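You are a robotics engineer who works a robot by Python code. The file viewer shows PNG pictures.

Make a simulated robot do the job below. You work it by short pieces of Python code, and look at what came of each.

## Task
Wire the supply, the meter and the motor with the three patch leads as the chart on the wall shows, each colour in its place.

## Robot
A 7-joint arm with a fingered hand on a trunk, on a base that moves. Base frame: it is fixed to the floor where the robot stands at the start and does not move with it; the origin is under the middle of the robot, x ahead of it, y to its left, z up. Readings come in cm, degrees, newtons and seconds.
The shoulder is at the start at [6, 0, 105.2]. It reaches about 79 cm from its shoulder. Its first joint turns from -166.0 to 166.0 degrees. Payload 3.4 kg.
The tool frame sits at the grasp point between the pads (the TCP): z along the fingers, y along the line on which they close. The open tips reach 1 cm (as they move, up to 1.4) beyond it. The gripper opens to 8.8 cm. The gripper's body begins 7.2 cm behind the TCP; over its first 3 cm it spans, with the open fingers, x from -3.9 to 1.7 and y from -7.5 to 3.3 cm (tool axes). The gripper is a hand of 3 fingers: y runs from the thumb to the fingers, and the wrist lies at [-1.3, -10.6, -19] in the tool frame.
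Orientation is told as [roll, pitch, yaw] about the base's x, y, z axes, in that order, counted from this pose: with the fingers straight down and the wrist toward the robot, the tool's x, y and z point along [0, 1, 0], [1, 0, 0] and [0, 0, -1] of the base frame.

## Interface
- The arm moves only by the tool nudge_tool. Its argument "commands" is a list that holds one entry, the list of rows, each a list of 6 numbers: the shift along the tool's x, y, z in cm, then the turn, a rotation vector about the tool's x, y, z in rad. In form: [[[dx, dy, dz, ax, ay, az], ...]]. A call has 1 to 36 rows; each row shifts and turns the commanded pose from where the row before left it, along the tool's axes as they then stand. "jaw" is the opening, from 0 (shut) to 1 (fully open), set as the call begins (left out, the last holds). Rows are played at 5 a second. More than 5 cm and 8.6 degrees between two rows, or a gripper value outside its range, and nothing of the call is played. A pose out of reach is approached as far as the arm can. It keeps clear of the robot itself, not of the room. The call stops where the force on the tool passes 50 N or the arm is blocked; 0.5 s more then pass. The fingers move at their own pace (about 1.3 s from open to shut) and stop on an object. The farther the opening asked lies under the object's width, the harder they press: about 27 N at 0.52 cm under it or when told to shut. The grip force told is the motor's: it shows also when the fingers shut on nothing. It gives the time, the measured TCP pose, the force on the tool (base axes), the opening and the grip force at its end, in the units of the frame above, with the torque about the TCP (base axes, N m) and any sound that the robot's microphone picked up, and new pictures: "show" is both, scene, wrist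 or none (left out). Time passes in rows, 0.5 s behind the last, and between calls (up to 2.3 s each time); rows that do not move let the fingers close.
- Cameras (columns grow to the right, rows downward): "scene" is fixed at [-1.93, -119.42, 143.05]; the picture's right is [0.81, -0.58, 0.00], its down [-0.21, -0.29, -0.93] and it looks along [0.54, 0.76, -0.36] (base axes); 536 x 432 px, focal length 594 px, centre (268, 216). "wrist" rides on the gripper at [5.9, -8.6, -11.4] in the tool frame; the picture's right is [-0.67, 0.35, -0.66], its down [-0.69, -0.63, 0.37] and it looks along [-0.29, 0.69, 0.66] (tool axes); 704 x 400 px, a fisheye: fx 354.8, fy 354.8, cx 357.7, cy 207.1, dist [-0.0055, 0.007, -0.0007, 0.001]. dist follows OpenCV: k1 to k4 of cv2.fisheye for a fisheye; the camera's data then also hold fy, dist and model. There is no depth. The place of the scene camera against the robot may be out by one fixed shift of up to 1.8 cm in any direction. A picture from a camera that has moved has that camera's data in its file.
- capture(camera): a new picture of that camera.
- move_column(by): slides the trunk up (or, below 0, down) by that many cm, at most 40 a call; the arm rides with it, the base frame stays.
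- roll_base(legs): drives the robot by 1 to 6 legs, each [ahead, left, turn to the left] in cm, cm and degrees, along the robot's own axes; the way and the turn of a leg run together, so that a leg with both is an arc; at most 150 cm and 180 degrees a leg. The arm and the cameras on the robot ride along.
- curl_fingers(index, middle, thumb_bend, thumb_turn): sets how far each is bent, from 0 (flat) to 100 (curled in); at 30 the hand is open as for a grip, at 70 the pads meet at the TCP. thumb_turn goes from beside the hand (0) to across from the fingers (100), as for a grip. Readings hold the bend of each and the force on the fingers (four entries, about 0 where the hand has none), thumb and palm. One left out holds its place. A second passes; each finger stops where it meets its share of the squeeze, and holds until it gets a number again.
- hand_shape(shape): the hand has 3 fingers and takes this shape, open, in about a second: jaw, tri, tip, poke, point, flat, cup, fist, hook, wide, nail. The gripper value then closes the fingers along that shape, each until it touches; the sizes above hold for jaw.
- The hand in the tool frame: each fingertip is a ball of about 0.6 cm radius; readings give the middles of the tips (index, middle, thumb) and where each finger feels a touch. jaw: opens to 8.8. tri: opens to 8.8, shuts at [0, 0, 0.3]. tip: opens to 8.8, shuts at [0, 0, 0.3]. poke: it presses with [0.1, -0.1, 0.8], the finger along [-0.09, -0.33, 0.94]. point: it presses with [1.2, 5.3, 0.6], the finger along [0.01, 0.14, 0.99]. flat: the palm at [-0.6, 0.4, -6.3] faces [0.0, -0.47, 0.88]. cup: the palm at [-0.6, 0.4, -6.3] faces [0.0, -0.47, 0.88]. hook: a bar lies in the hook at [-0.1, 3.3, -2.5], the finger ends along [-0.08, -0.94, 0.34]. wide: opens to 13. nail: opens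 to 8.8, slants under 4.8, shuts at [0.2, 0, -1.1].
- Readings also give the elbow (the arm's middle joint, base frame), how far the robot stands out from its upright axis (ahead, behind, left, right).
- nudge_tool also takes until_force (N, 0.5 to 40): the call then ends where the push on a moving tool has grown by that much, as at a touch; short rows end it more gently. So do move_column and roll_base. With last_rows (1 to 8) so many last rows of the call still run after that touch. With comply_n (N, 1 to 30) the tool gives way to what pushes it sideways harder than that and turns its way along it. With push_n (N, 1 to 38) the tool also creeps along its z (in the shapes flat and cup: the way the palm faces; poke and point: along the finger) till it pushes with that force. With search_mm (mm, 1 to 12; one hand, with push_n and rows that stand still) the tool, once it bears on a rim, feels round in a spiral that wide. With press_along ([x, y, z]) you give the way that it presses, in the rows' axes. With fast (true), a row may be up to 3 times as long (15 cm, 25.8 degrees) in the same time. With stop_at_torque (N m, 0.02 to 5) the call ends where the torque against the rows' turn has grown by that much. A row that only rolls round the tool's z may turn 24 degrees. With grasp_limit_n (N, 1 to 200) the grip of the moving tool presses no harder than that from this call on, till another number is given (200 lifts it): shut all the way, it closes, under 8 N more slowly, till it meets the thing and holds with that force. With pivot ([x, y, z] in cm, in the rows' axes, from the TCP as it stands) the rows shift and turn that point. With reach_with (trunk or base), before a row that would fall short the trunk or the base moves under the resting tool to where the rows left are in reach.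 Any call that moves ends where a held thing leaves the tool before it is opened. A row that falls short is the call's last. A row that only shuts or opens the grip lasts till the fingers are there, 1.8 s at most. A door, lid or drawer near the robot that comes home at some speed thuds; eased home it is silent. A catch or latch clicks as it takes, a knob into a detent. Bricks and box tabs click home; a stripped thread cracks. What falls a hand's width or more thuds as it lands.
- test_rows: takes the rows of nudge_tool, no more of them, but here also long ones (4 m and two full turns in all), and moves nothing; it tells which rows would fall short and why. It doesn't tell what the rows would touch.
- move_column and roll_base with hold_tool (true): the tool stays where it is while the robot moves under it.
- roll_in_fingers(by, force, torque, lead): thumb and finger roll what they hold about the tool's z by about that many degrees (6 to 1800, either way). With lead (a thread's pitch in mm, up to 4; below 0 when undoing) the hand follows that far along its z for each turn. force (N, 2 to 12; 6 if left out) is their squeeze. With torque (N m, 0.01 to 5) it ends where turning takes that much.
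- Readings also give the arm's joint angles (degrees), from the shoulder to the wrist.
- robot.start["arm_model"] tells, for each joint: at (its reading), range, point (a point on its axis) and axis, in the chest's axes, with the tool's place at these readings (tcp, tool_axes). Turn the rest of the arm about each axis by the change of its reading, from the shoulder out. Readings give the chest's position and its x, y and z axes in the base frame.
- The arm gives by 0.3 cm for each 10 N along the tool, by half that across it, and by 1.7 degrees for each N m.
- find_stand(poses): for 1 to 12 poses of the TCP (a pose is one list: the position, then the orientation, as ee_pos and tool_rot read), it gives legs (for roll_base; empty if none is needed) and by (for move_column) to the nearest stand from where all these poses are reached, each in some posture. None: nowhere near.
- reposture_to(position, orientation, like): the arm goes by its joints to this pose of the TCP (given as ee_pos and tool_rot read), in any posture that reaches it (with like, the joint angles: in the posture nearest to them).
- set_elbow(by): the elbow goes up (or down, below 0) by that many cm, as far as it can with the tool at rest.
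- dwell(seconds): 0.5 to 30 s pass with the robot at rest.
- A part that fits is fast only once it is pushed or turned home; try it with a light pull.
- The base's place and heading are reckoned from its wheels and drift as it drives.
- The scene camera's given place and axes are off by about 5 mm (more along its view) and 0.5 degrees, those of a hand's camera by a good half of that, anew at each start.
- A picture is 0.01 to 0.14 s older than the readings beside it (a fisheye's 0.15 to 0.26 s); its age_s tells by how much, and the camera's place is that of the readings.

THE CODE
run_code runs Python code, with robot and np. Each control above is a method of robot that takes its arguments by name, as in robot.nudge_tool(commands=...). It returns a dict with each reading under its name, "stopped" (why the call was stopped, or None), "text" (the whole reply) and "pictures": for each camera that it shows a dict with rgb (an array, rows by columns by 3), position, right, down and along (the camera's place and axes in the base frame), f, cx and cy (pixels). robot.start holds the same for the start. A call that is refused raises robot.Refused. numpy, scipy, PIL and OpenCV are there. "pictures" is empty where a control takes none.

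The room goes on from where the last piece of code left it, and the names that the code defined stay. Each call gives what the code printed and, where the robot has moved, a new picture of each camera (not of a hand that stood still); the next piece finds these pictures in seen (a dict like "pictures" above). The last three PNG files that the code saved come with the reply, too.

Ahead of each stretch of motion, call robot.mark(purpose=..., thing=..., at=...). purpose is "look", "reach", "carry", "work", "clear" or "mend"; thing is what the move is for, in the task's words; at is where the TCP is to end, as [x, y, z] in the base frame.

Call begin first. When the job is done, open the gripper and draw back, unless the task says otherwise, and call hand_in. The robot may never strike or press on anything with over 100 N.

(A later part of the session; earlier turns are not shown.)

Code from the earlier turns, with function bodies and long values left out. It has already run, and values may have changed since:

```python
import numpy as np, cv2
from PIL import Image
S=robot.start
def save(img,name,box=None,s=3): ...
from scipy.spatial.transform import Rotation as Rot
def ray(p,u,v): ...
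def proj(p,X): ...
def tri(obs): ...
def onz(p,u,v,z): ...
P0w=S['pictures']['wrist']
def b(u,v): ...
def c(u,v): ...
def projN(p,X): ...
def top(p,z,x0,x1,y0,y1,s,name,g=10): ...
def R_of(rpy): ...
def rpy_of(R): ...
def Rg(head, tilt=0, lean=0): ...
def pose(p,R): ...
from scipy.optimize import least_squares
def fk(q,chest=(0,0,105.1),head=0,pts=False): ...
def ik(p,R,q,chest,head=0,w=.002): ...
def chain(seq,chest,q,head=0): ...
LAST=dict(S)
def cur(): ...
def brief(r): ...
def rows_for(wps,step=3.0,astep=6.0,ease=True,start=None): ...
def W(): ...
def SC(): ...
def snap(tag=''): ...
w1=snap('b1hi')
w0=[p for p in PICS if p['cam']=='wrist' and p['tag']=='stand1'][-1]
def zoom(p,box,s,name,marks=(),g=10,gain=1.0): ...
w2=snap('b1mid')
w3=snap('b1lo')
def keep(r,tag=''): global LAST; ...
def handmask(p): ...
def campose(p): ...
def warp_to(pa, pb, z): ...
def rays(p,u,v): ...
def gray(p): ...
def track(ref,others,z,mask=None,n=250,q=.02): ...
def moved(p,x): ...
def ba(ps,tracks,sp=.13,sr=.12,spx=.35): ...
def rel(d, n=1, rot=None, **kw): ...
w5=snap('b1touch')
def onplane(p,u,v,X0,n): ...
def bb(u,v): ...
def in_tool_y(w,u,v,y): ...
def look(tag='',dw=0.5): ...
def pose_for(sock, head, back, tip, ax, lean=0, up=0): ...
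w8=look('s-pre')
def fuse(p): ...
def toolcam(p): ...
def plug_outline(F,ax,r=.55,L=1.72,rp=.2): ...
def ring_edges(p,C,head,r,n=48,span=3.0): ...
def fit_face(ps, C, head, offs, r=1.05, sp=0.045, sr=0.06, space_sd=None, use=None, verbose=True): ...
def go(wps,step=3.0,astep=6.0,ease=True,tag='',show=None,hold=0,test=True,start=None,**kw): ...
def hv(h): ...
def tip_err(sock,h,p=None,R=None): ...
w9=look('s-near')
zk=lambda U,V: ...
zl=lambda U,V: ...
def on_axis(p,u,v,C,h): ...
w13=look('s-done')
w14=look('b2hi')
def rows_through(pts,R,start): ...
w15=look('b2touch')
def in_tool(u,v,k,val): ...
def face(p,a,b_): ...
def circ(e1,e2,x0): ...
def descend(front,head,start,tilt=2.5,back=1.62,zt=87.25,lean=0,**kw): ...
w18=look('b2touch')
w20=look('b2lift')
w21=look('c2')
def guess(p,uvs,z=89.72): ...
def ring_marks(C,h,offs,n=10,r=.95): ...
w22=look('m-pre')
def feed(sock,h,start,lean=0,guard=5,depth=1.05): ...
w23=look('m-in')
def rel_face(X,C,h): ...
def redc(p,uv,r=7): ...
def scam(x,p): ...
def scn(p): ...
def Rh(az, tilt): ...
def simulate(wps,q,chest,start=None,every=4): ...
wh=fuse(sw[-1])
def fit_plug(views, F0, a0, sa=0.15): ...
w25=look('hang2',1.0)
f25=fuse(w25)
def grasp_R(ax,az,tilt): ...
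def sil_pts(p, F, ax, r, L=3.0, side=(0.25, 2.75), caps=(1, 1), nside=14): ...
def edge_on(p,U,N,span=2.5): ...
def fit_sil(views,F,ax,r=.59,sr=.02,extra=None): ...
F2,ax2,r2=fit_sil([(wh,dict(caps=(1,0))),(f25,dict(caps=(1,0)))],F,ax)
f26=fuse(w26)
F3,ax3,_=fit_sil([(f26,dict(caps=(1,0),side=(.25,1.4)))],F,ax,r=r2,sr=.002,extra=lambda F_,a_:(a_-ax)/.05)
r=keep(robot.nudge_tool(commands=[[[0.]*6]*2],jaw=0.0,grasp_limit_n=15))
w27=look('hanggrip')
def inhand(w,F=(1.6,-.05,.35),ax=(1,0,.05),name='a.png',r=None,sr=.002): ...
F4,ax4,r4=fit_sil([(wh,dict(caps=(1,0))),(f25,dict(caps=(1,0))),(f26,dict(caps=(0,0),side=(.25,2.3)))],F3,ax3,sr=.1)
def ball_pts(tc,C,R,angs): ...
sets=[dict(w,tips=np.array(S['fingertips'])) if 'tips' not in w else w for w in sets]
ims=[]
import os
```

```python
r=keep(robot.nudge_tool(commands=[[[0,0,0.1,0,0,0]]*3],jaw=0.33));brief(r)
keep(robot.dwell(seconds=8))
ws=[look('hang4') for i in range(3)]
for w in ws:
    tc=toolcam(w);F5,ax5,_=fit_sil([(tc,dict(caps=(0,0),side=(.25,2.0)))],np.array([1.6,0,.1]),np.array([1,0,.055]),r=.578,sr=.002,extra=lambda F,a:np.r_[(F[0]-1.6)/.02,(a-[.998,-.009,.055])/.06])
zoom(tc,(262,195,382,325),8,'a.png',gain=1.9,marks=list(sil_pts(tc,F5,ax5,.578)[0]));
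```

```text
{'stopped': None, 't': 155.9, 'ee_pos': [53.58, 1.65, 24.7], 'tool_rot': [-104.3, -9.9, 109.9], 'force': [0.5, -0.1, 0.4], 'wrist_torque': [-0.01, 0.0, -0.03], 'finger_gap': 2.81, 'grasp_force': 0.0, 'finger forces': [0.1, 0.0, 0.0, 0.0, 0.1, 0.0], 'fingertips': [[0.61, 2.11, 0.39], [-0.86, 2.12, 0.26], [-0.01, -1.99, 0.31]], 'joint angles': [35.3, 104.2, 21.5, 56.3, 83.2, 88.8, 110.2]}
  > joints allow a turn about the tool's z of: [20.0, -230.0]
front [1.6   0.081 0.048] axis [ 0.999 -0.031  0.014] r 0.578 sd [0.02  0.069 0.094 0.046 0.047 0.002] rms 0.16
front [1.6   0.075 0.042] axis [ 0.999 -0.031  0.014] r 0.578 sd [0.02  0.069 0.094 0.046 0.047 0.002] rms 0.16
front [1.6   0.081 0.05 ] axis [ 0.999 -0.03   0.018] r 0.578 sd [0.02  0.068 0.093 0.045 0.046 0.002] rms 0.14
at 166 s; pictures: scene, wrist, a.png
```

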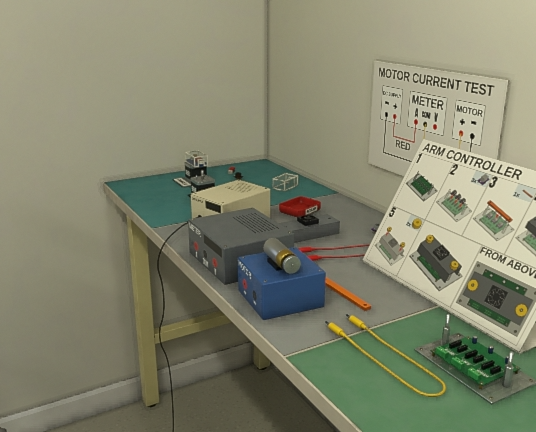

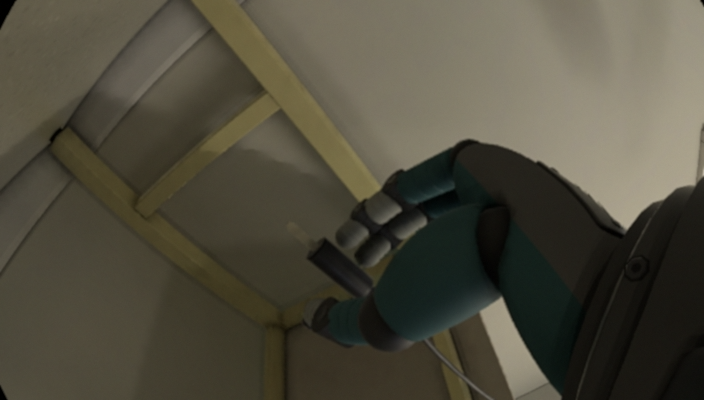

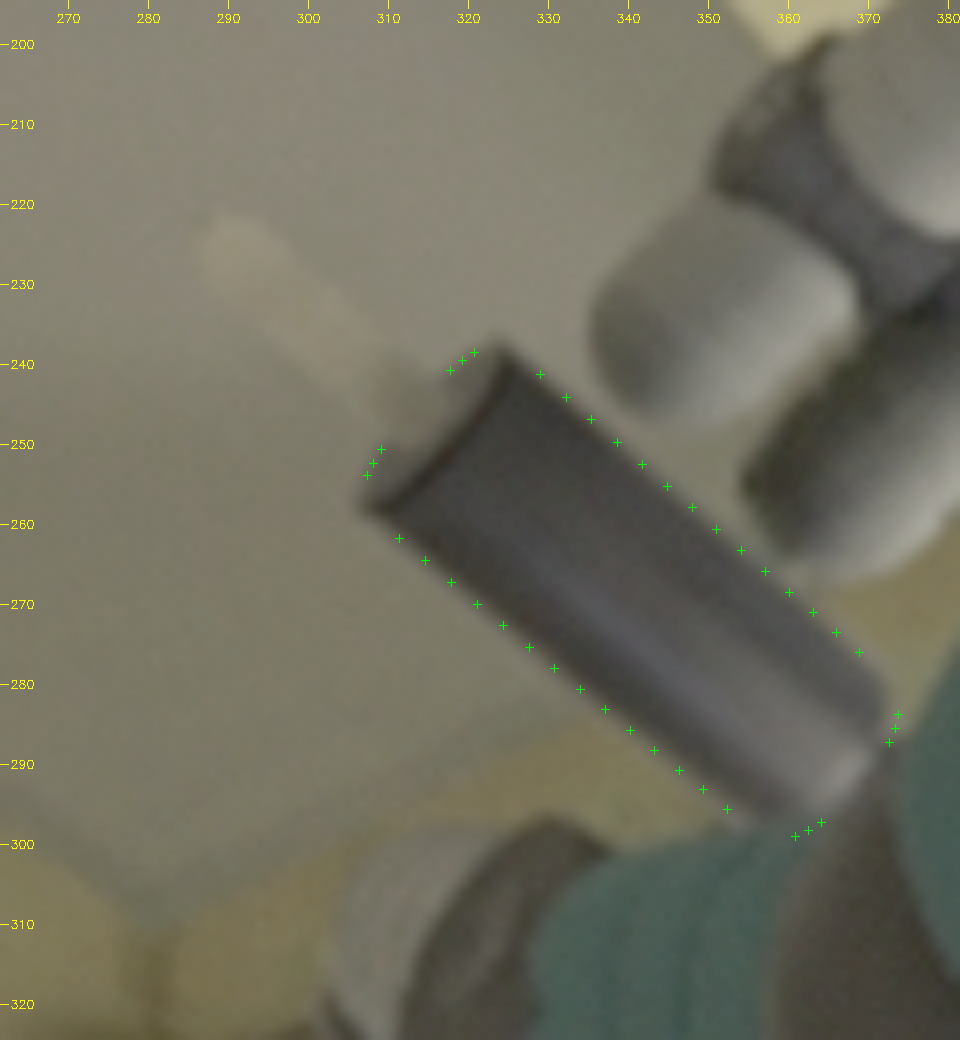

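```python
r=keep(robot.nudge_tool(commands=[[[-.05,0.25,0.3,0,0,0],[0.]*6]]));brief(r)
r=keep(robot.nudge_tool(commands=[[[0.]*6]*2],jaw=0.0,grasp_limit_n=7.5));brief(r)
w27=look('hanggrip',1.5);brief(LAST)
zoom(toolcam(w27),(262,195,382,325),8,'a.png',gain=1.9);
```

```text
{'stopped': None, 't': 166.4, 'ee_pos': [53.84, 2.08, 24.82], 'tool_rot': [-104.3, -9.9, 109.9], 'force': [-0.5, -0.3, 0.2], 'wrist_torque': [0.0, -0.03, -0.02], 'finger_gap': 2.81, 'grasp_force': 0.2, 'finger forces': [0.0, 0.0, 0.0, 0.0, 0.0, 0.0], 'fingertips': [[0.61, 2.11, 0.39], [-0.86, 2.12, 0.26], [-0.01, -1.99, 0.31]], 'joint angles': [35.0, 103.8, 21.8, 56.9, 83.4, 88.3, 109.9]}
  > joints allow a turn about the tool's z of: [20.0, -230.0]
{'stopped': None, 't': 168.1, 'ee_pos': [53.86, 2.11, 24.85], 'tool_rot': [-104.3, -9.9, 109.9], 'force': [0.3, 0.7, 0.6], 'wrist_torque': [-0.01, 0.02, 0.0], 'finger_gap': 0.22, 'grasp_force': 7.0, 'finger forces': [8.4, 1.0, 0.0, 0.0, 9.0, 0.0], 'fingertips': [[0.5, 0.41, 0.36], [-0.92, 0.81, 0.39], [-0.21, -1.27, 0.34]], 'joint angles': [35.0, 103.8, 21.9, 56.9, 83.5, 88.2, 109.9]}
  > mean force: [-0.07, -0.22, -0.21]
  > touch: [[0.41, 0.15, 0.0], [-1.05, 0.36, -0.08], [-0.04, -1.06, 0.17]]
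  > joints allow a turn about the tool's z of: [20.0, -230.0]
{'stopped': None, 't': 169.6, 'ee_pos': [53.86, 2.12, 24.85], 'tool_rot': [-104.3, -9.9, 109.9], 'force': [-0.6, 0.1, -0.2], 'wrist_torque': [-0.03, 0.0, -0.01], 'finger_gap': 0.15, 'grasp_force': 7.2, 'finger forces': [8.5, 0.7, 0.1, 0.0, 9.0, 0.0], 'fingertips': [[0.5, 0.41, 0.36], [-0.85, 0.77, 0.34], [0.0, -1.23, 0.29]], 'joint angles': [35.0, 103.8, 21.9, 56.9, 83.5, 88.2, 109.9]}
  > mean force: [-0.01, 0.01, 0.03]
  > touch: [[0.4, 0.19, -0.02], [-0.85, 0.28, 0.0], [-0.04, -0.96, 0.07]]
at 170 s; pictures: scene, wrist, a.png
```

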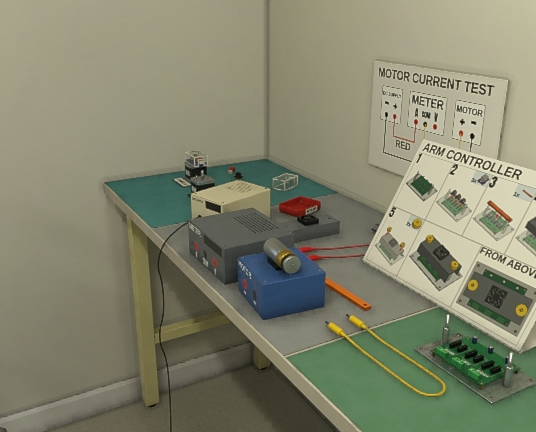

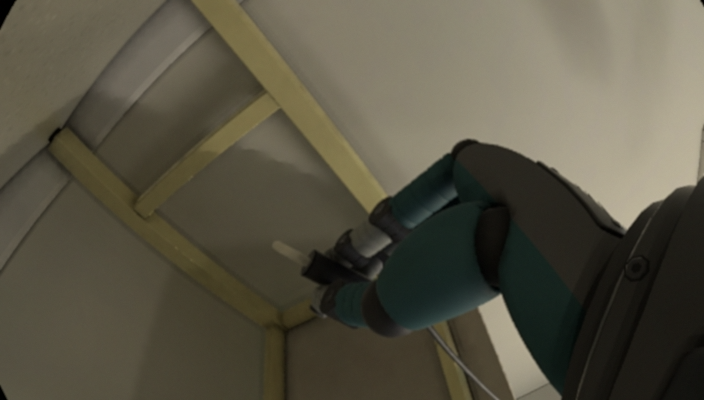

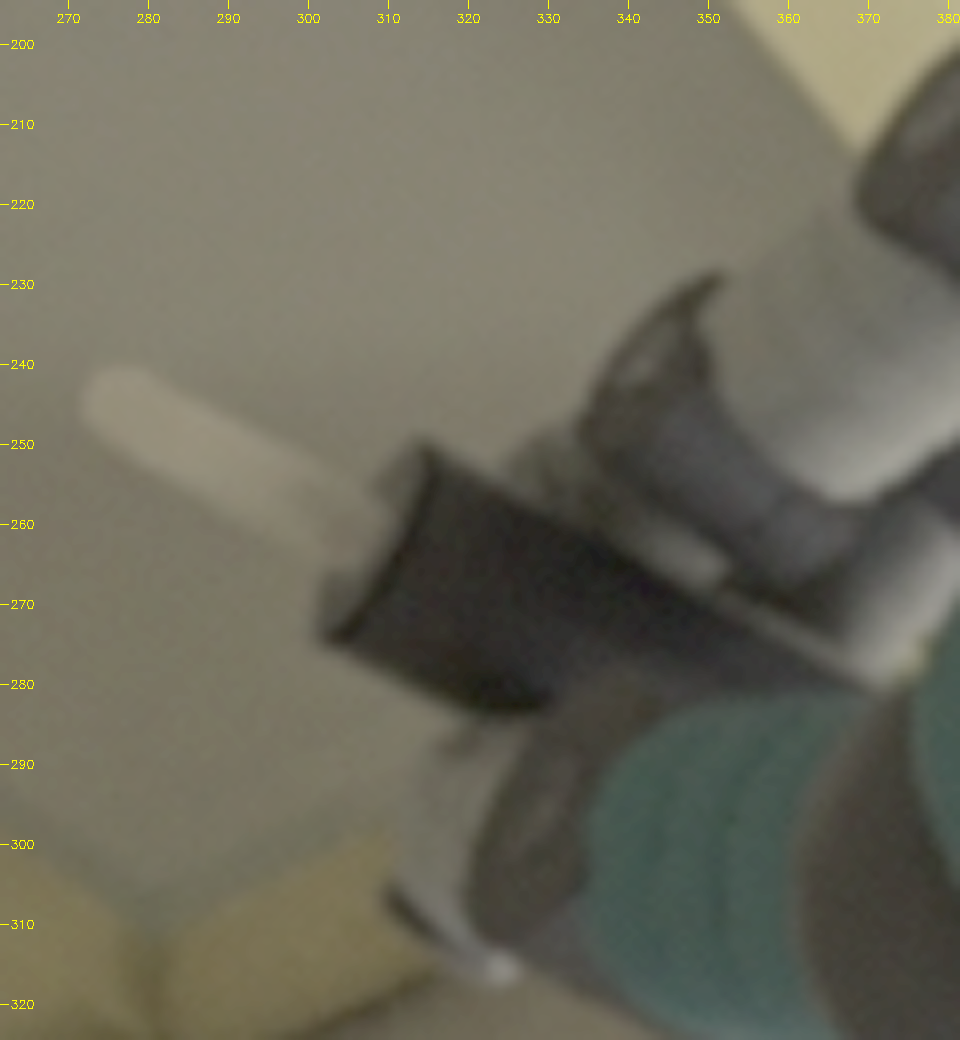

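```python
def touches(n=6):
    T=[];
    for i in range(n): T.append(keep(robot.dwell(seconds=.5))['touch'])
    return np.mean(np.array(T,float),0)
T=touches(4);print(T,LAST['fingertips'],LAST['finger forces'])
w28=snap('hanggrip2');tc=toolcam(w28)
for r_ in (.578,.6):
    F5,ax5,_=fit_sil([(tc,dict(caps=(0,0),side=((.15,.7),(.15,.7)),nside=8))],np.array([1.75,-.65,-.35]),np.array([.97,-.2,.05]),r=r_,sr=.002,extra=lambda F,a:np.r_[(proj(tc,F)[0]-308.4)/.5,(a[1]+.18)/.1])
zoom(tc,(262,215,382,325),8,'a.png',gain=1.9,marks=list(sil_pts(tc,F5,ax5,.6)[0])+list(T));
```

```text
[[ 0.432  0.168  0.022]
 [-0.877  0.3    0.007]
 [ 0.085 -0.992  0.123]] [[0.55, 0.44, 0.38], [-0.85, 0.77, 0.34], [0.0, -1.23, 0.29]] [7.7, 1.0, 0.1, 0.1, 8.4, 0.0]
front [ 1.908 -0.801 -0.452] axis [ 0.93  -0.209  0.301] r 0.578 sd [0.13  0.205 0.321 0.19  0.112 0.002] rms 0.31
front [ 2.231 -0.946 -0.979] axis [ 0.965 -0.135 -0.223] r 0.600 sd [0.08  0.127 0.188 0.151 0.129 0.002] rms 0.56
at 172 s; pictures: scene, wrist, a.png
```

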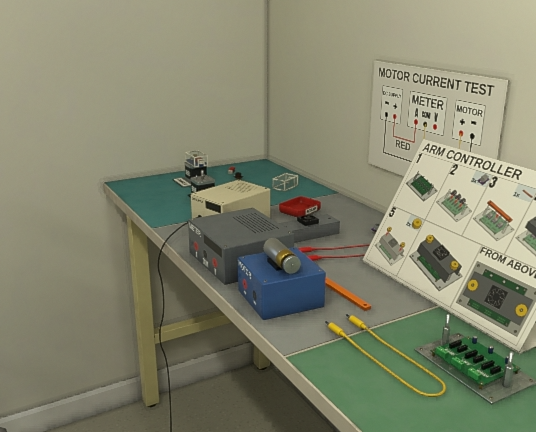

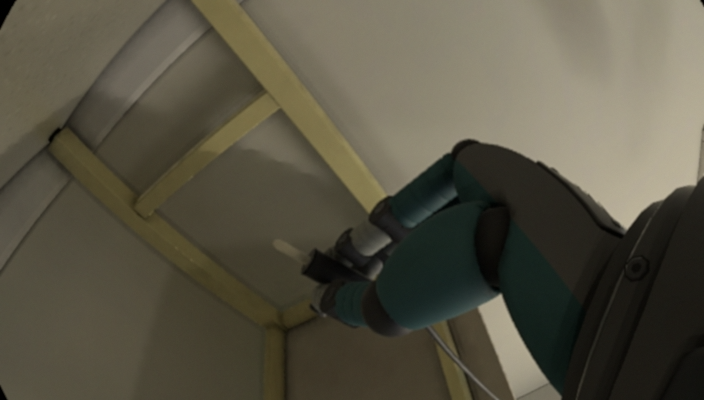

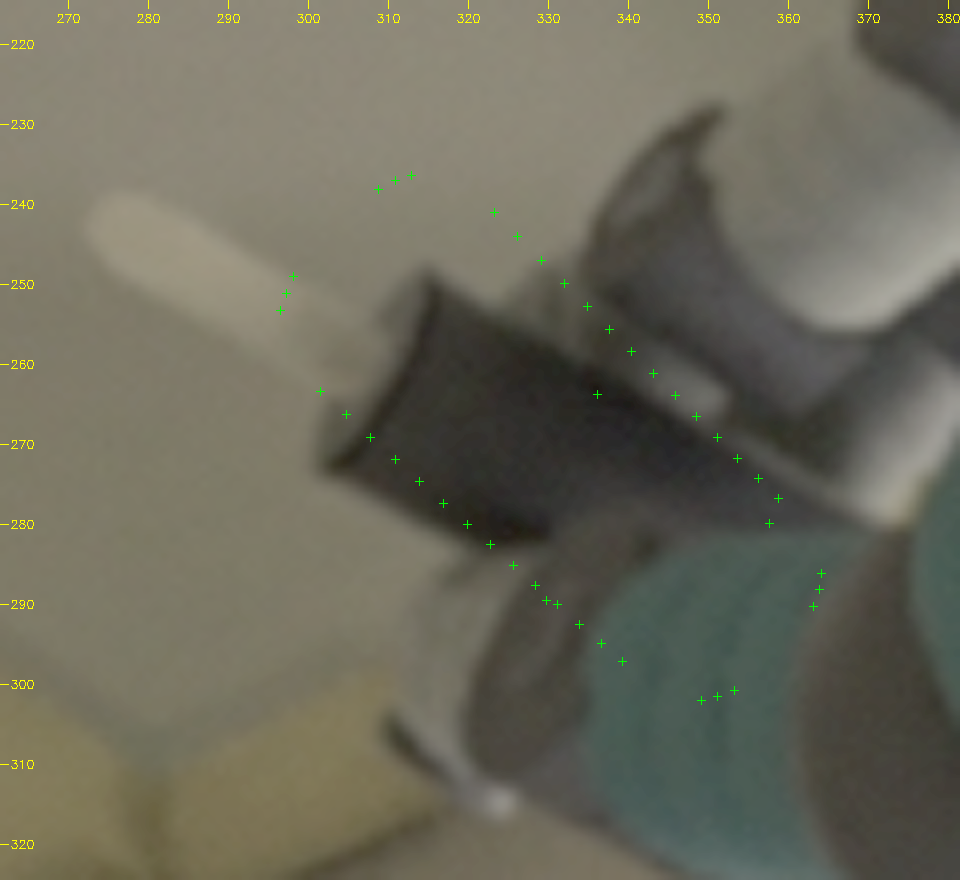

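```python
r=keep(robot.nudge_tool(commands=[[[0.]*6]*3],jaw=0.0,grasp_limit_n=12));brief(r)
T=touches(3);print(T,LAST['fingertips'],LAST['finger forces'])
w29=snap('hanggrip3');tc=toolcam(w29)
zoom(tc,(262,215,382,325),8,'a.png',gain=1.9,marks=list(T));
```

```text
{'stopped': None, 't': 172.5, 'ee_pos': [53.86, 2.11, 24.85], 'tool_rot': [-104.3, -9.9, 109.9], 'force': [0.2, 0.5, 0.8], 'wrist_torque': [0.01, -0.01, 0.0], 'finger_gap': 0.09, 'grasp_force': 12.5, 'finger forces': [12.1, 1.8, 0.0, 0.1, 13.4, 0.0], 'fingertips': [[0.59, 0.39, 0.51], [-0.85, 0.77, 0.34], [0.06, -1.17, 0.32]], 'joint angles': [35.0, 103.8, 21.9, 56.9, 83.5, 88.2, 109.9]}
  > mean force: [-0.09, 0.34, 0.19]
  > touch: [[0.58, 0.23, -0.03], [-1.05, 0.36, -0.03], [0.12, -0.95, 0.06]]
  > joints allow a turn about the tool's z of: [20.0, -230.0]
[[ 0.587  0.217  0.03 ]
 [-0.947  0.367 -0.003]
 [ 0.12  -0.873 -0.003]] [[0.59, 0.39, 0.51], [-0.85, 0.77, 0.34], [0.06, -1.17, 0.32]] [12.5, 2.1, 0.0, 0.1, 13.6, 0.1]
at 175 s; pictures: scene, wrist, a.png
```

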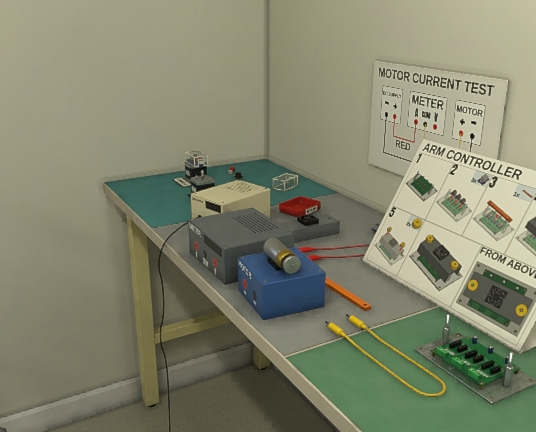

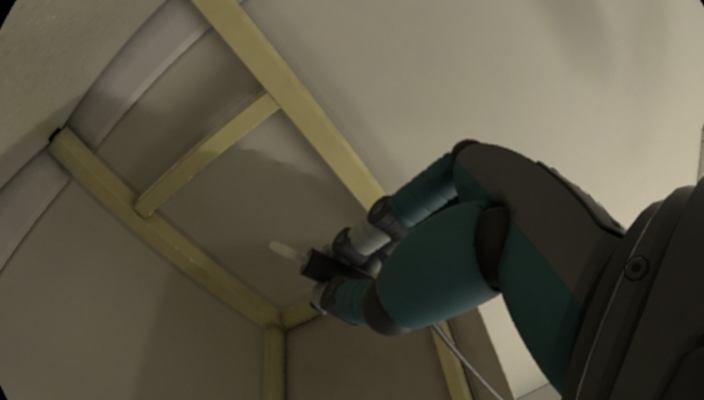

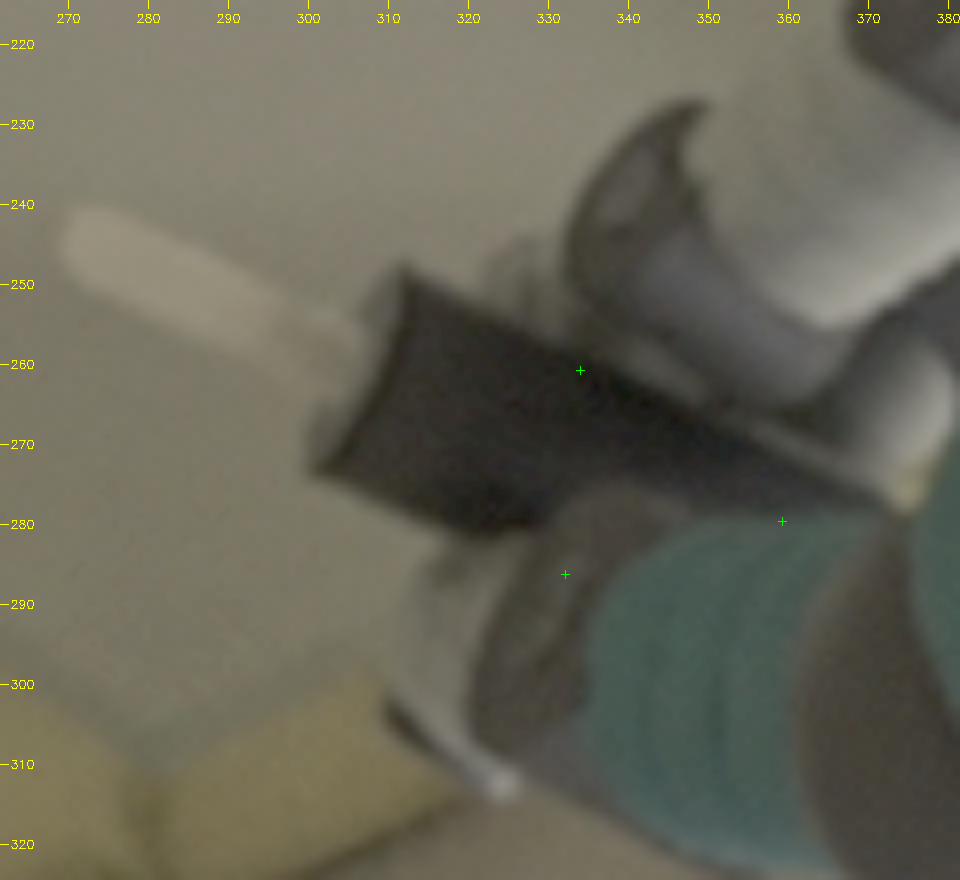

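```python
ch=np.array(LAST['chest position']);print(ch)
wps=[([46,-5,29],Rh(15,10)),([32,-15,52],Rg(2,5))]
q=simulate(wps,LAST['joint angles'],ch,start=cur())
print(robot.test_rows(commands=[rows_for(wps,2.4,5)])['text'],len(rows_for(wps,2.4,5)))
for c_ in ([7,-20,95.4],[8,-22,105],[10,-18,100]):
    print(c_)
    chain([('m-pre',[43,-35,90],Rg(2,5)),('m-',[52,-37,90],Rg(2,5)),('y1',[61.5,-51.5,87],Rg(90,2)),('m+ pre',[44,-30,90],Rg(-12,2)),('y2',[66.3,-52,87],Rg(90,2)),('com pre',[45,-15,90],Rg(-6,2))],c_,q)
```

```text
[-3.99  0.02 55.34]
0 [53.  1. 25.] [ 37. 100.  21.  63.  83.  87. 109.] e 0.00 dq 6 elb [ 23. -14.  48.] wr [ 39. -14.  21.]
4 [46. -5. 29.] [ 45.  68.  11. 100.  83.  75. 108.] e 0.00 dq 7 elb [ 21. -18.  62.] wr [ 31. -20.  33.]
8 [43. -7. 32.] [ 42.  55.   3. 102.  66.  76. 110.] e 0.00 dq 5 elb [ 20. -15.  68.] wr [ 32. -24.  40.]
12 [ 40. -10.  36.] [ 38.  44.  -2. 101.  49.  78. 109.] e 0.00 dq 4 elb [ 18. -13.  72.] wr [ 34. -26.  48.]
16 [ 37. -11.  39.] [ 32.  34.  -6. 101.  32.  78. 106.] e 0.00 dq 4 elb [ 16. -10.  75.] wr [ 35. -25.  56.]
20 [ 35. -13.  42.] [ 27.  23.  -7. 104.  15.  75. 102.] e 0.00 dq 4 elb [14. -6. 78.] wr [ 36. -22.  62.]
24 [ 34. -14.  45.] [ 21.  12.  -6. 109.  -2.  71. 100.] e 0.00 dq 4 elb [10. -4. 80.] wr [ 35. -17.  67.]
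28 [ 33. -15.  48.] [ 16.   1.  -3. 117. -19.  65. 100.] e 0.00 dq 4 elb [ 6. -1. 81.] wr [ 33. -11.  70.]
32 [ 32. -15.  51.] [ 13. -10.   1. 126. -37.  60. 101.] e 0.00 dq 4 elb [ 1.  0. 82.] wr [30. -6. 71.]
34 [ 32. -15.  52.] [ 13. -13.   3. 129. -42.  58. 101.] e 0.00 dq 2 elb [-0.  1. 82.] wr [29. -5. 71.]
Traceback (most recent call last):
  File "code76", line 5, in <module>
    print(robot.test_rows(commands=[rows_for(wps,2.4,5)])['text'],len(rows_for(wps,2.4,5)))
          ~~~~~~~~~~~~~~~^^^^^^^^^^^^^^^^^^^^^^^^^^^^^^^^
Refused: the rows must be a list of 1 to 36 entries
at 175 s; pictures: none, as the robot has not moved
```

```python
print(robot.test_rows(commands=[rows_for(wps,3,6)])['text'],len(rows_for(wps,3,6)))
for c_ in ([7,-20,95.4],[8,-22,105],[10,-18,100]):
    print(c_)
    chain([('m-pre',[43,-35,90],Rg(2,5)),('m-',[52,-37,90],Rg(2,5)),('y1',[61.5,-51.5,87],Rg(90,2)),('m+ pre',[44,-30,90],Rg(-12,2)),('y2',[66.3,-52,87],Rg(90,2)),('com pre',[45,-15,90],Rg(-6,2))],c_,q)
```

```text
every row is in reach
fingertips at the last pose, as now bent (base frame): [[32.6, -15.6, 51.6], [31.1, -15.9, 51.6], [32.0, -14.0, 51.6]] 35
[7, -20, 95.4]
   m-pre [ 13. -11.   3. 131. -44.  55. 105.] err 0.00 elbow [ 12. -20. 122.]
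      m- [ 13.   9.   3. 110. -44.  57. 103.] err 0.00 elbow [ 20. -22. 121.]
      y1 [  25.   44.  -27.   67. -124.  -55.  113.] err 0.00 elbow [ 31. -30. 112.]
  m+ pre [ -35.  118. -143.  131. -102. -115.  172.] err 9.77 elbow [34. -8. 86.]
      y2 [  15.   87. -110.   45.  -46.  -87.  126.] err 0.00 elbow [ 37. -30.  98.]
 com pre [ -58.  116. -145.  130. -112. -115.  172.] err 14.85 elbow [28. -0. 86.]
[8, -22, 105]
   m-pre [ 10.   1.   5. 141. -57.  44. 129.] err 0.00 elbow [ 18. -22. 131.]
      m- [ 11.  17.   5. 119. -55.  47. 123.] err 0.00 elbow [ 25. -24. 129.]
      y1 [  29.   47.  -17.   80. -119.  -41.  100.] err 0.00 elbow [ 32. -33. 121.]
  m+ pre [  2.   9.   8. 130. -44.  60. 137.] err 0.00 elbow [ 22. -22. 130.]
      y2 [  25.   57.  -22.   63. -119.  -46.  110.] err 0.01 elbow [ 35. -33. 117.]
 com pre [-17.  18.  15. 119. -36.  72. 149.] err 0.00 elbow [ 24. -18. 129.]
[10, -18, 100]
   m-pre [ 16. -11.   1. 141. -51.  45. 110.] err 0.00 elbow [ 15. -18. 126.]
      m- [ 16.   8.   1. 120. -50.  47. 109.] err 0.00 elbow [ 23. -20. 125.]
      y1 [  31.   45.  -23.   73. -121.  -51.  103.] err 0.00 elbow [ 33. -30. 116.]
  m+ pre [ -38.  118. -132.  138.  -98. -112.  172.] err 9.12 elbow [37. -5. 90.]
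      y2 [  13.   93. -108.   56.  -43.  -88.  117.] err 0.00 elbow [ 41. -27. 100.]
 com pre [ -60.  118. -137.  139. -109. -115.  172.] err 13.95 elbow [30.  2. 90.]
at 175 s; pictures: scene, wrist
```

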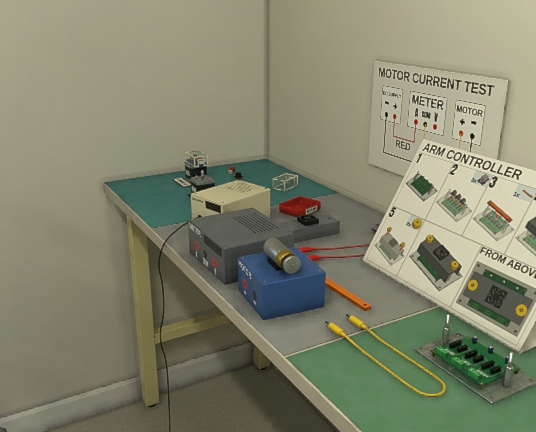

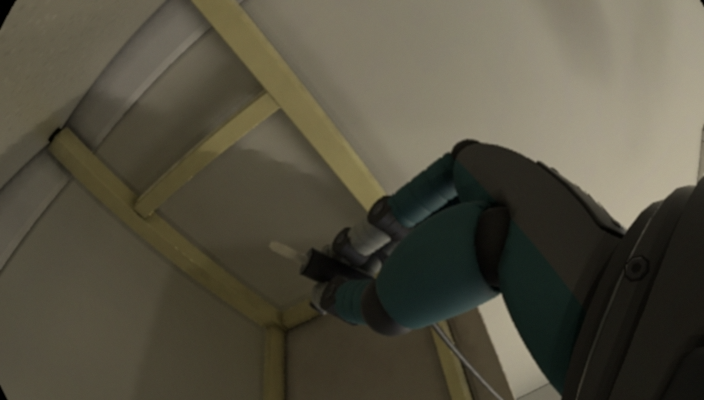

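```python
robot.mark(purpose='carry',thing='black lead, second plug to motor −',at=[51.5,-36.5,89.6])
r=go(wps,3,6);assert r['stopped'] is None
r=keep(robot.move_column(by=40));brief(r);assert r['stopped'] is None
w30=look('up');s30=keep(robot.capture(camera='scene'))['pictures']['scene']
zoom(toolcam(w30),(262,215,382,325),8,'a.png',gain=1.5);
```

```text
{'stopped': 'stopped in row 9: the held thing left the tool; the commanded pose is now the measured one', 't': 176.9, 'ee_pos': [44.51, -6.15, 30.18], 'tool_rot': [-78.8, 6.2, 111.8], 'force': [-0.5, 0.3, 0.0], 'wrist_torque': [0.02, -0.01, 0.03], 'finger_gap': 0.0, 'grasp_force': 0.1, 'finger forces': [0.1, 0.1, 0.0, 0.0, 0.0, 0.0], 'fingertips': [[0.59, 0.06, 0.37], [-0.93, 0.31, 0.34], [0.06, -0.57, 0.32]], 'joint angles': [45.0, 61.5, 7.7, 102.2, 75.2, 74.2, 109.8]}
  > joints allow a turn about the tool's z of: [100.0, -110.0]
  > stopped in row 9: the held thing left the tool; the commanded pose is now the measured one
Traceback (most recent call last):
  File "code78", line 3, in <module>
    r=go(wps,3,6);assert r['stopped'] is None
                         ^^^^^^^^^^^^^^^^^^^^
AssertionError
at 177 s; pictures: scene, wrist
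```

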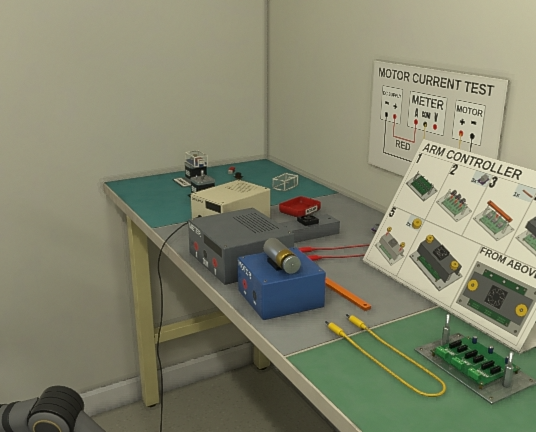

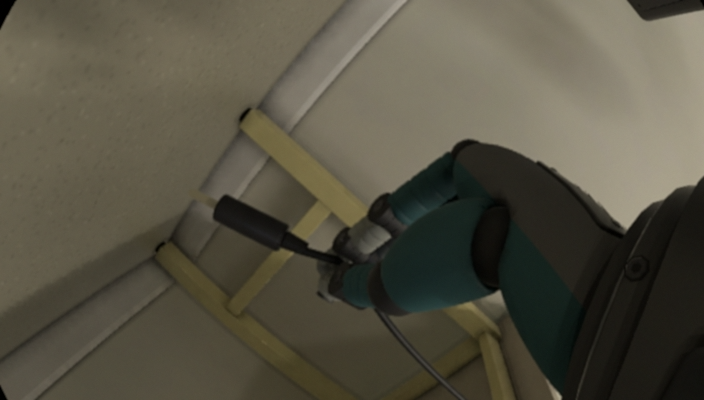

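```python
robot.mark(purpose='mend',thing='black lead, second plug (hanging)',at=[53.6,1.8,24.8])
Rgh=R_of([-104.3,-9.9,109.9]);pgh=np.array([53.6,1.75,24.7])
p1=pgh-Rgh[:,0]*3+[0,0,1.5]+Rgh[:,2]*1.0
go([(p1,Rgh)],step=1.5,astep=3.5)
r=keep(robot.nudge_tool(commands=[[[0,0,-.25,0,0,0]]*4],jaw=0.36));brief(r)
keep(robot.dwell(seconds=6))
ws=[look('hang5') for i in range(2)]
Image.fromarray(np.hstack([cv2.resize(w['rgb'][100:340,150:420],None,fx=3,fy=3) for w in ws])).save('a.png')
```

```text
{'stopped': None, 't': 180.9, 'ee_pos': [54.02, 1.25, 29.38], 'tool_rot': [-104.5, -10.1, 109.9], 'force': [0.1, 0.2, 0.1], 'wrist_torque': [0.03, 0.02, -0.03], 'finger_gap': 0.0, 'grasp_force': 12.6, 'finger forces': [0.0, 0.0, 0.1, 0.0, 0.1, 0.1], 'fingertips': [[0.5, -0.21, 0.12], [-1.03, -0.41, 0.13], [-0.14, 0.08, 0.2]], 'joint angles': [38.6, 94.0, 23.1, 68.6, 83.2, 86.5, 108.8]}
  > joints allow a turn about the tool's z of: [70.0, -110.0]
{'stopped': None, 't': 182.1, 'ee_pos': [53.18, 1.04, 29.07], 'tool_rot': [-104.5, -10.1, 109.9], 'force': [0.0, 0.4, -0.8], 'wrist_torque': [0.01, -0.04, 0.03], 'finger_gap': 2.98, 'grasp_force': 0.1, 'finger forces': [0.0, 0.1, 0.0, 0.0, 0.0, 0.1], 'fingertips': [[0.55, 2.16, 0.42], [-0.9, 2.08, 0.26], [0.0, -2.31, 0.29]], 'joint angles': [39.7, 93.6, 22.5, 70.5, 82.7, 87.1, 107.4]}
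  > joints allow a turn about the tool's z of: [70.0, -110.0]
at 189 s; pictures: scene, wrist, a.png
```

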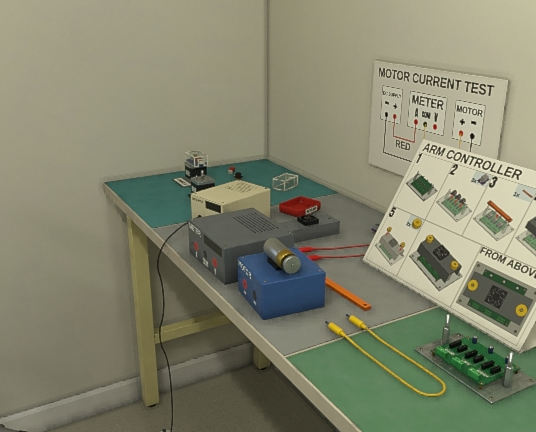

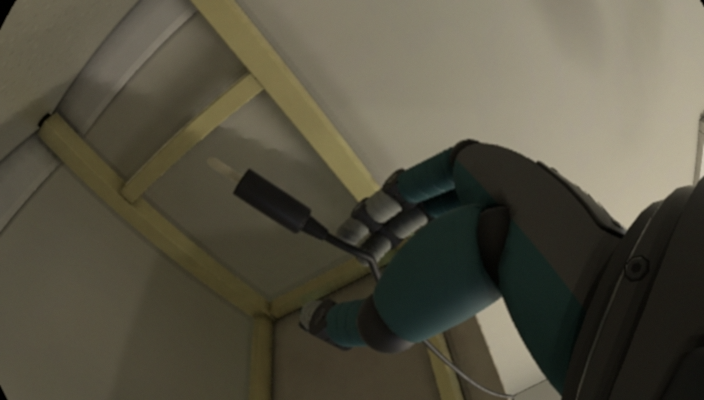

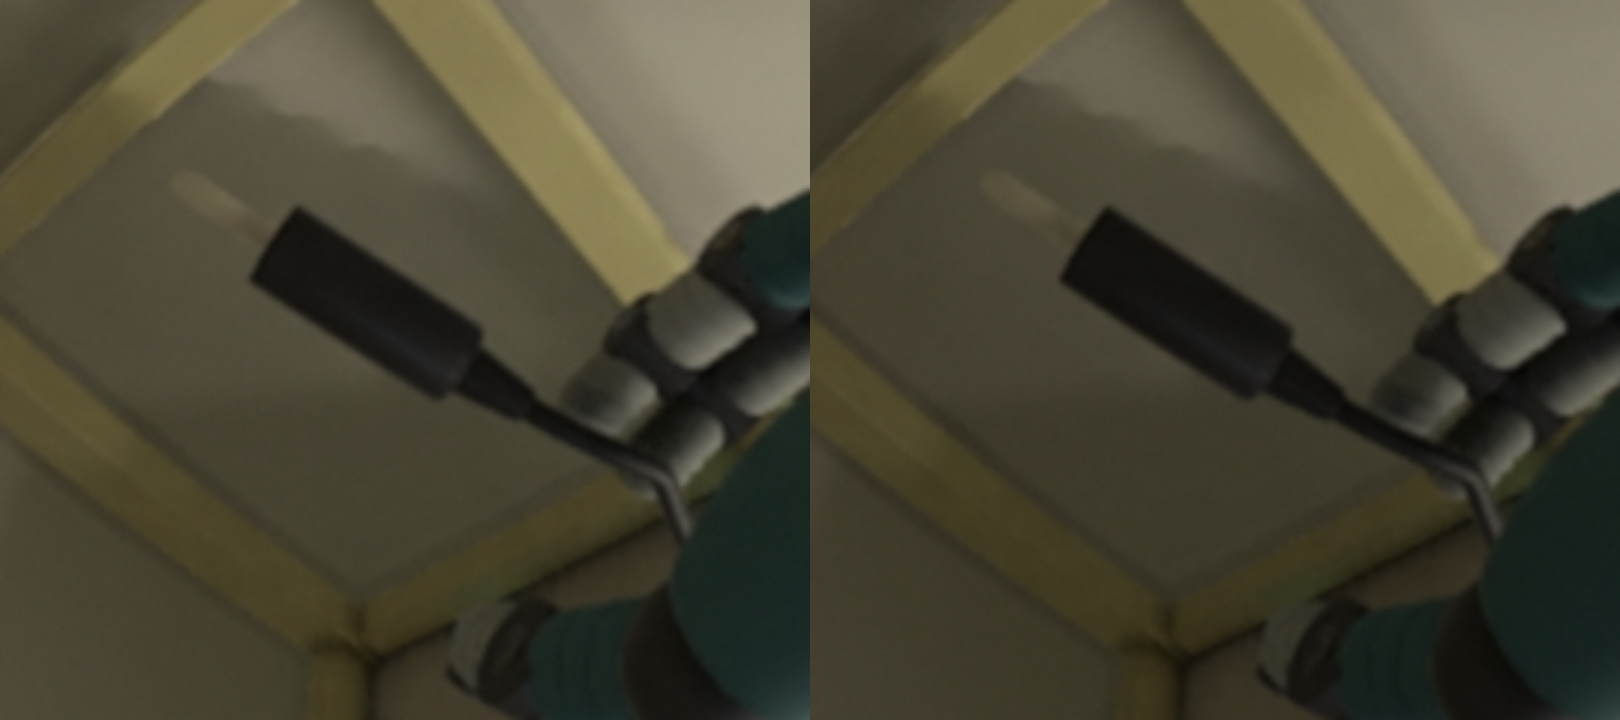

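```python
def fit_sil2(views,F,ax,r=.6,L=3.0,sd_d=1.0,d0=0,extra=None,free_r=None):
    a0=np.array(ax,float)/np.linalg.norm(ax);u=np.cross(a0,[.3,.5,.1]);u/=np.linalg.norm(u);v=np.cross(a0,u);A=lambda x:(a0+u*x[3]+v*x[4])/np.linalg.norm(a0+u*x[3]+v*x[4])
    x=np.r_[F,0,0,d0,r]
    for it in range(4):
        E=[edge_on(p,*sil_pts(p,x[:3],A(x),x[6],L,**kw),span=3.5 if it==0 else 2.5) for p,kw in views]
        def f(x):
            res=[]
            for (p,kw),(e,w) in zip(views,E): U,N=sil_pts(p,x[:3],A(x),x[6],L,**kw);res.append((((e-U)*N).sum(1)-x[5])*w/.2)
            return np.r_[np.concatenate(res),(x[5]-d0)/sd_d,(x[6]-r)/(free_r or .0005),x[3:5]/.4,extra(x[:3],A(x)) if extra else []]
        s=least_squares(f,x,loss='soft_l1');x=s.x
    print('front',x[:3],'axis',A(x),'bias %.2f r %.3f'%(x[5],x[6]),'sd',np.sqrt(np.diag(np.linalg.inv(s.jac.T@s.jac))),'rms %.2f'%(.2*np.sqrt(np.mean(s.fun**2))));return x[:3],A(x),x[5]
w31=ws[-1];tc=toolcam(w31);pz=lambda U,V:(150+(U+.5)/3-.5,100+(V+.5)/3-.5)
F5,ax5=fit_plug([(tc,{1.65:pz(172,177),0:pz(275,242),-3:pz(463,365),-4:pz(527,403)})],[6,0,.5],[1,0,0],sa=.4)
F6,ax6,d6=fit_sil2([(tc,{})],F5,ax5)
fit_sil2([(tc,{})],F5,ax5,sd_d=.001,free_r=.1)
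print('earlier view f25');fit_sil2([(toolcam(w25),dict(caps=(1,0)))],f25['tR'].T@(F2-f25['tp']),f25['tR'].T@ax2,sd_d=.001,d0=d6);print(f25['tR'].T@(F4-f25['tp']))
zoom(tc,(195,145,335,255),8,'a.png',gain=1.9,marks=list(sil_pts(tc,F6,ax6,.6)[0])+[F6+ax6*1.65,F6-ax6*4]);
```

```text
front [ 5.803 -0.166 -0.066] axis [ 0.975 -0.098  0.199] sd [0.014 0.065 0.088 0.036 0.039] res 0.76
front [ 5.828 -0.216 -0.096] axis [ 0.98  -0.123  0.157] bias -0.32 r 0.600 sd [0.019 0.071 0.091 0.027 0.024 0.099 0.   ] rms 0.09
front [ 5.82  -0.181 -0.049] axis [ 0.98  -0.128  0.151] bias -0.00 r 0.591 sd [0.017 0.06  0.078 0.028 0.024 0.001 0.003] rms 0.11
earlier view f25
front [1.439 0.213 6.128] axis [0.904 0.177 0.39 ] bias -0.32 r 0.600 sd [0.051 0.052 0.104 0.061 0.026 0.001 0.   ] rms 0.06
[1.488 0.134 5.981]
at 189 s; pictures: a.png
```

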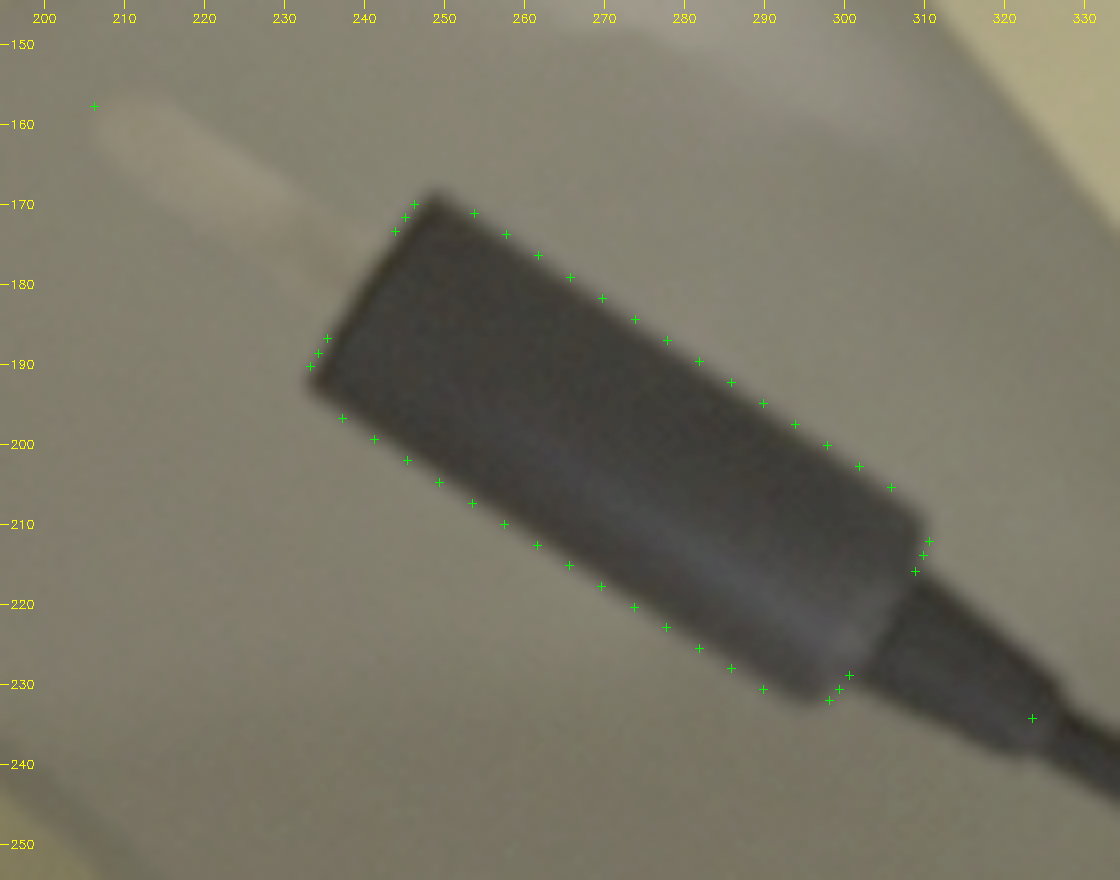

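```python
def grasp_rel(F,ax,tilt=2,front=1.6,gy=-.08,gz=.26):
    # tool-frame move that brings a plug seen at (F, ax) into the grip
    want=np.array([np.cos(np.radians(tilt)),0,np.sin(np.radians(tilt))]);D=Rot.align_vectors([ax],[want])[0].as_matrix()
    return F-ax*front-D@np.array([0,gy,gz]),D
d,D=grasp_rel(F6,ax6);p,R=cur();print(d,np.degrees(Rot.from_matrix(D).as_rotvec()))
go([(p+R@d,R@D)],step=1.0,astep=3)
w32=look('hang6',2);tc=toolcam(w32)
F7,ax7,_=fit_sil2([(tc,dict(caps=(1,0),side=((.2,2.6),(.2,2.0))))],np.array([1.6,-.08,.31]),np.array([1,0,.035]),sd_d=.001,d0=-.32,extra=lambda F,a:(a-[1,0,.035])/.05)
zoom(tc,(262,195,382,325),8,'a.png',gain=1.9,marks=list(sil_pts(tc,F7,ax7,.6)[0]));
```

```text
[ 4.302  0.059 -0.605] [ 0.247 -7.074 -7.063]
{'stopped': None, 't': 191.2, 'ee_pos': [53.34, 1.75, 24.85], 'tool_rot': [-111.3, -3.1, 107.5], 'force': [-0.7, -0.3, -0.1], 'wrist_torque': [-0.03, 0.02, 0.0], 'finger_gap': 3.0, 'grasp_force': 0.0, 'finger forces': [0.1, 0.0, 0.1, 0.1, 0.1, 0.0], 'fingertips': [[0.55, 2.16, 0.42], [-0.9, 2.08, 0.26], [0.0, -2.31, 0.29]], 'joint angles': [35.8, 106.1, 23.3, 55.1, 81.9, 89.1, 99.8]}
  > joints allow a turn about the tool's z of: [10.0, -200.0]
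front [ 1.591 -0.06   0.233] axis [ 1.    -0.024 -0.002] bias -0.32 r 0.600 sd [0.016 0.04  0.055 0.03  0.03  0.001 0.   ] rms 0.13
at 193 s; pictures: scene, wrist, a.png
```

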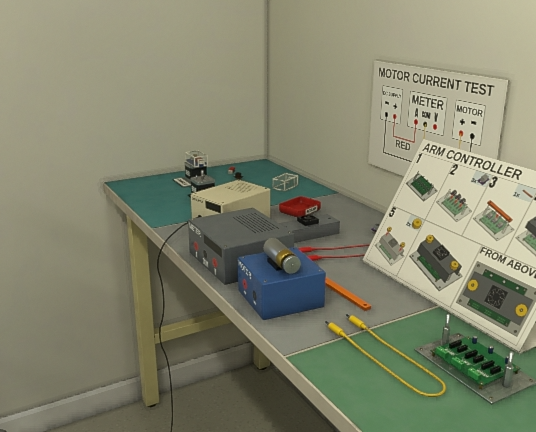

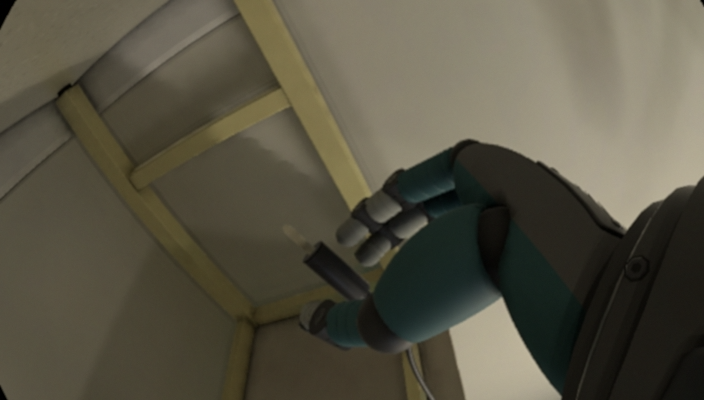

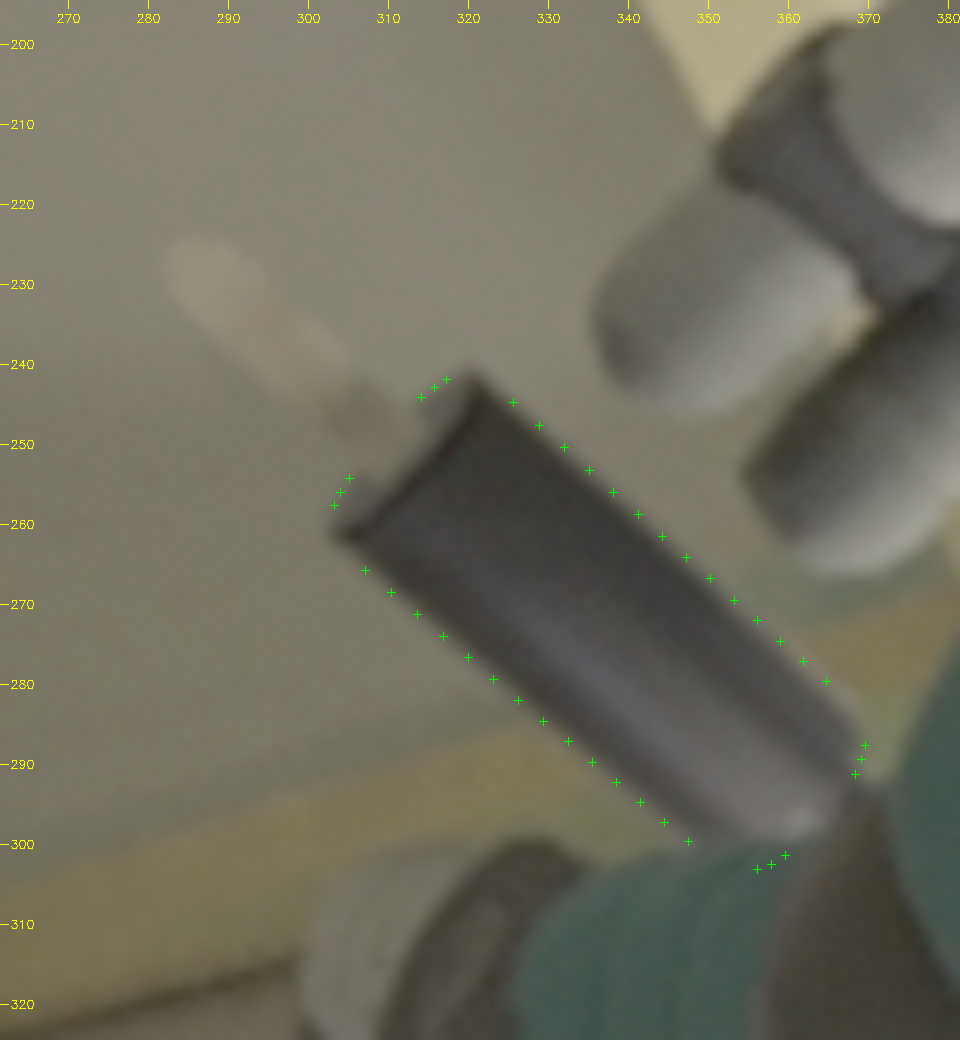

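```python
r=keep(robot.nudge_tool(commands=[[[0.]*6]*2],jaw=0.0,grasp_limit_n=7));brief(r)
T=touches(3);print(T,LAST['fingertips'],LAST['finger forces'])
w33=snap('hanggrip');tc=toolcam(w33)
zoom(tc,(262,205,382,325),8,'a.png',gain=1.9,marks=list(sil_pts(tc,F7,ax7,.6)[0]));
```

```text
{'stopped': None, 't': 194.8, 'ee_pos': [53.34, 1.75, 24.82], 'tool_rot': [-111.3, -3.1, 107.4], 'force': [-0.6, -0.1, 0.4], 'wrist_torque': [0.0, 0.05, -0.03], 'finger_gap': 0.42, 'grasp_force': 6.8, 'finger forces': [5.7, 2.5, 0.1, 0.1, 8.1, 0.0], 'fingertips': [[0.65, 0.54, 0.37], [-0.81, 0.93, 0.32], [-0.1, -1.29, 0.32]], 'joint angles': [35.8, 106.2, 23.3, 55.1, 81.9, 89.1, 99.7]}
  > mean force: [-0.2, 0.0, 0.0]
  > touch: [[0.41, 0.23, 0.37], [-0.97, 0.53, 0.29], [-0.01, -0.86, 0.37]]
  > joints allow a turn about the tool's z of: [10.0, -200.0]
[[ 0.563  0.237  0.393]
 [-0.973  0.453  0.193]
 [ 0.033 -0.877  0.36 ]] [[0.61, 0.68, 0.4], [-0.81, 0.93, 0.32], [-0.01, -1.41, 0.26]] [6.6, 1.9, 0.0, 0.0, 8.5, 0.0]
at 197 s; pictures: scene, wrist, a.png
```

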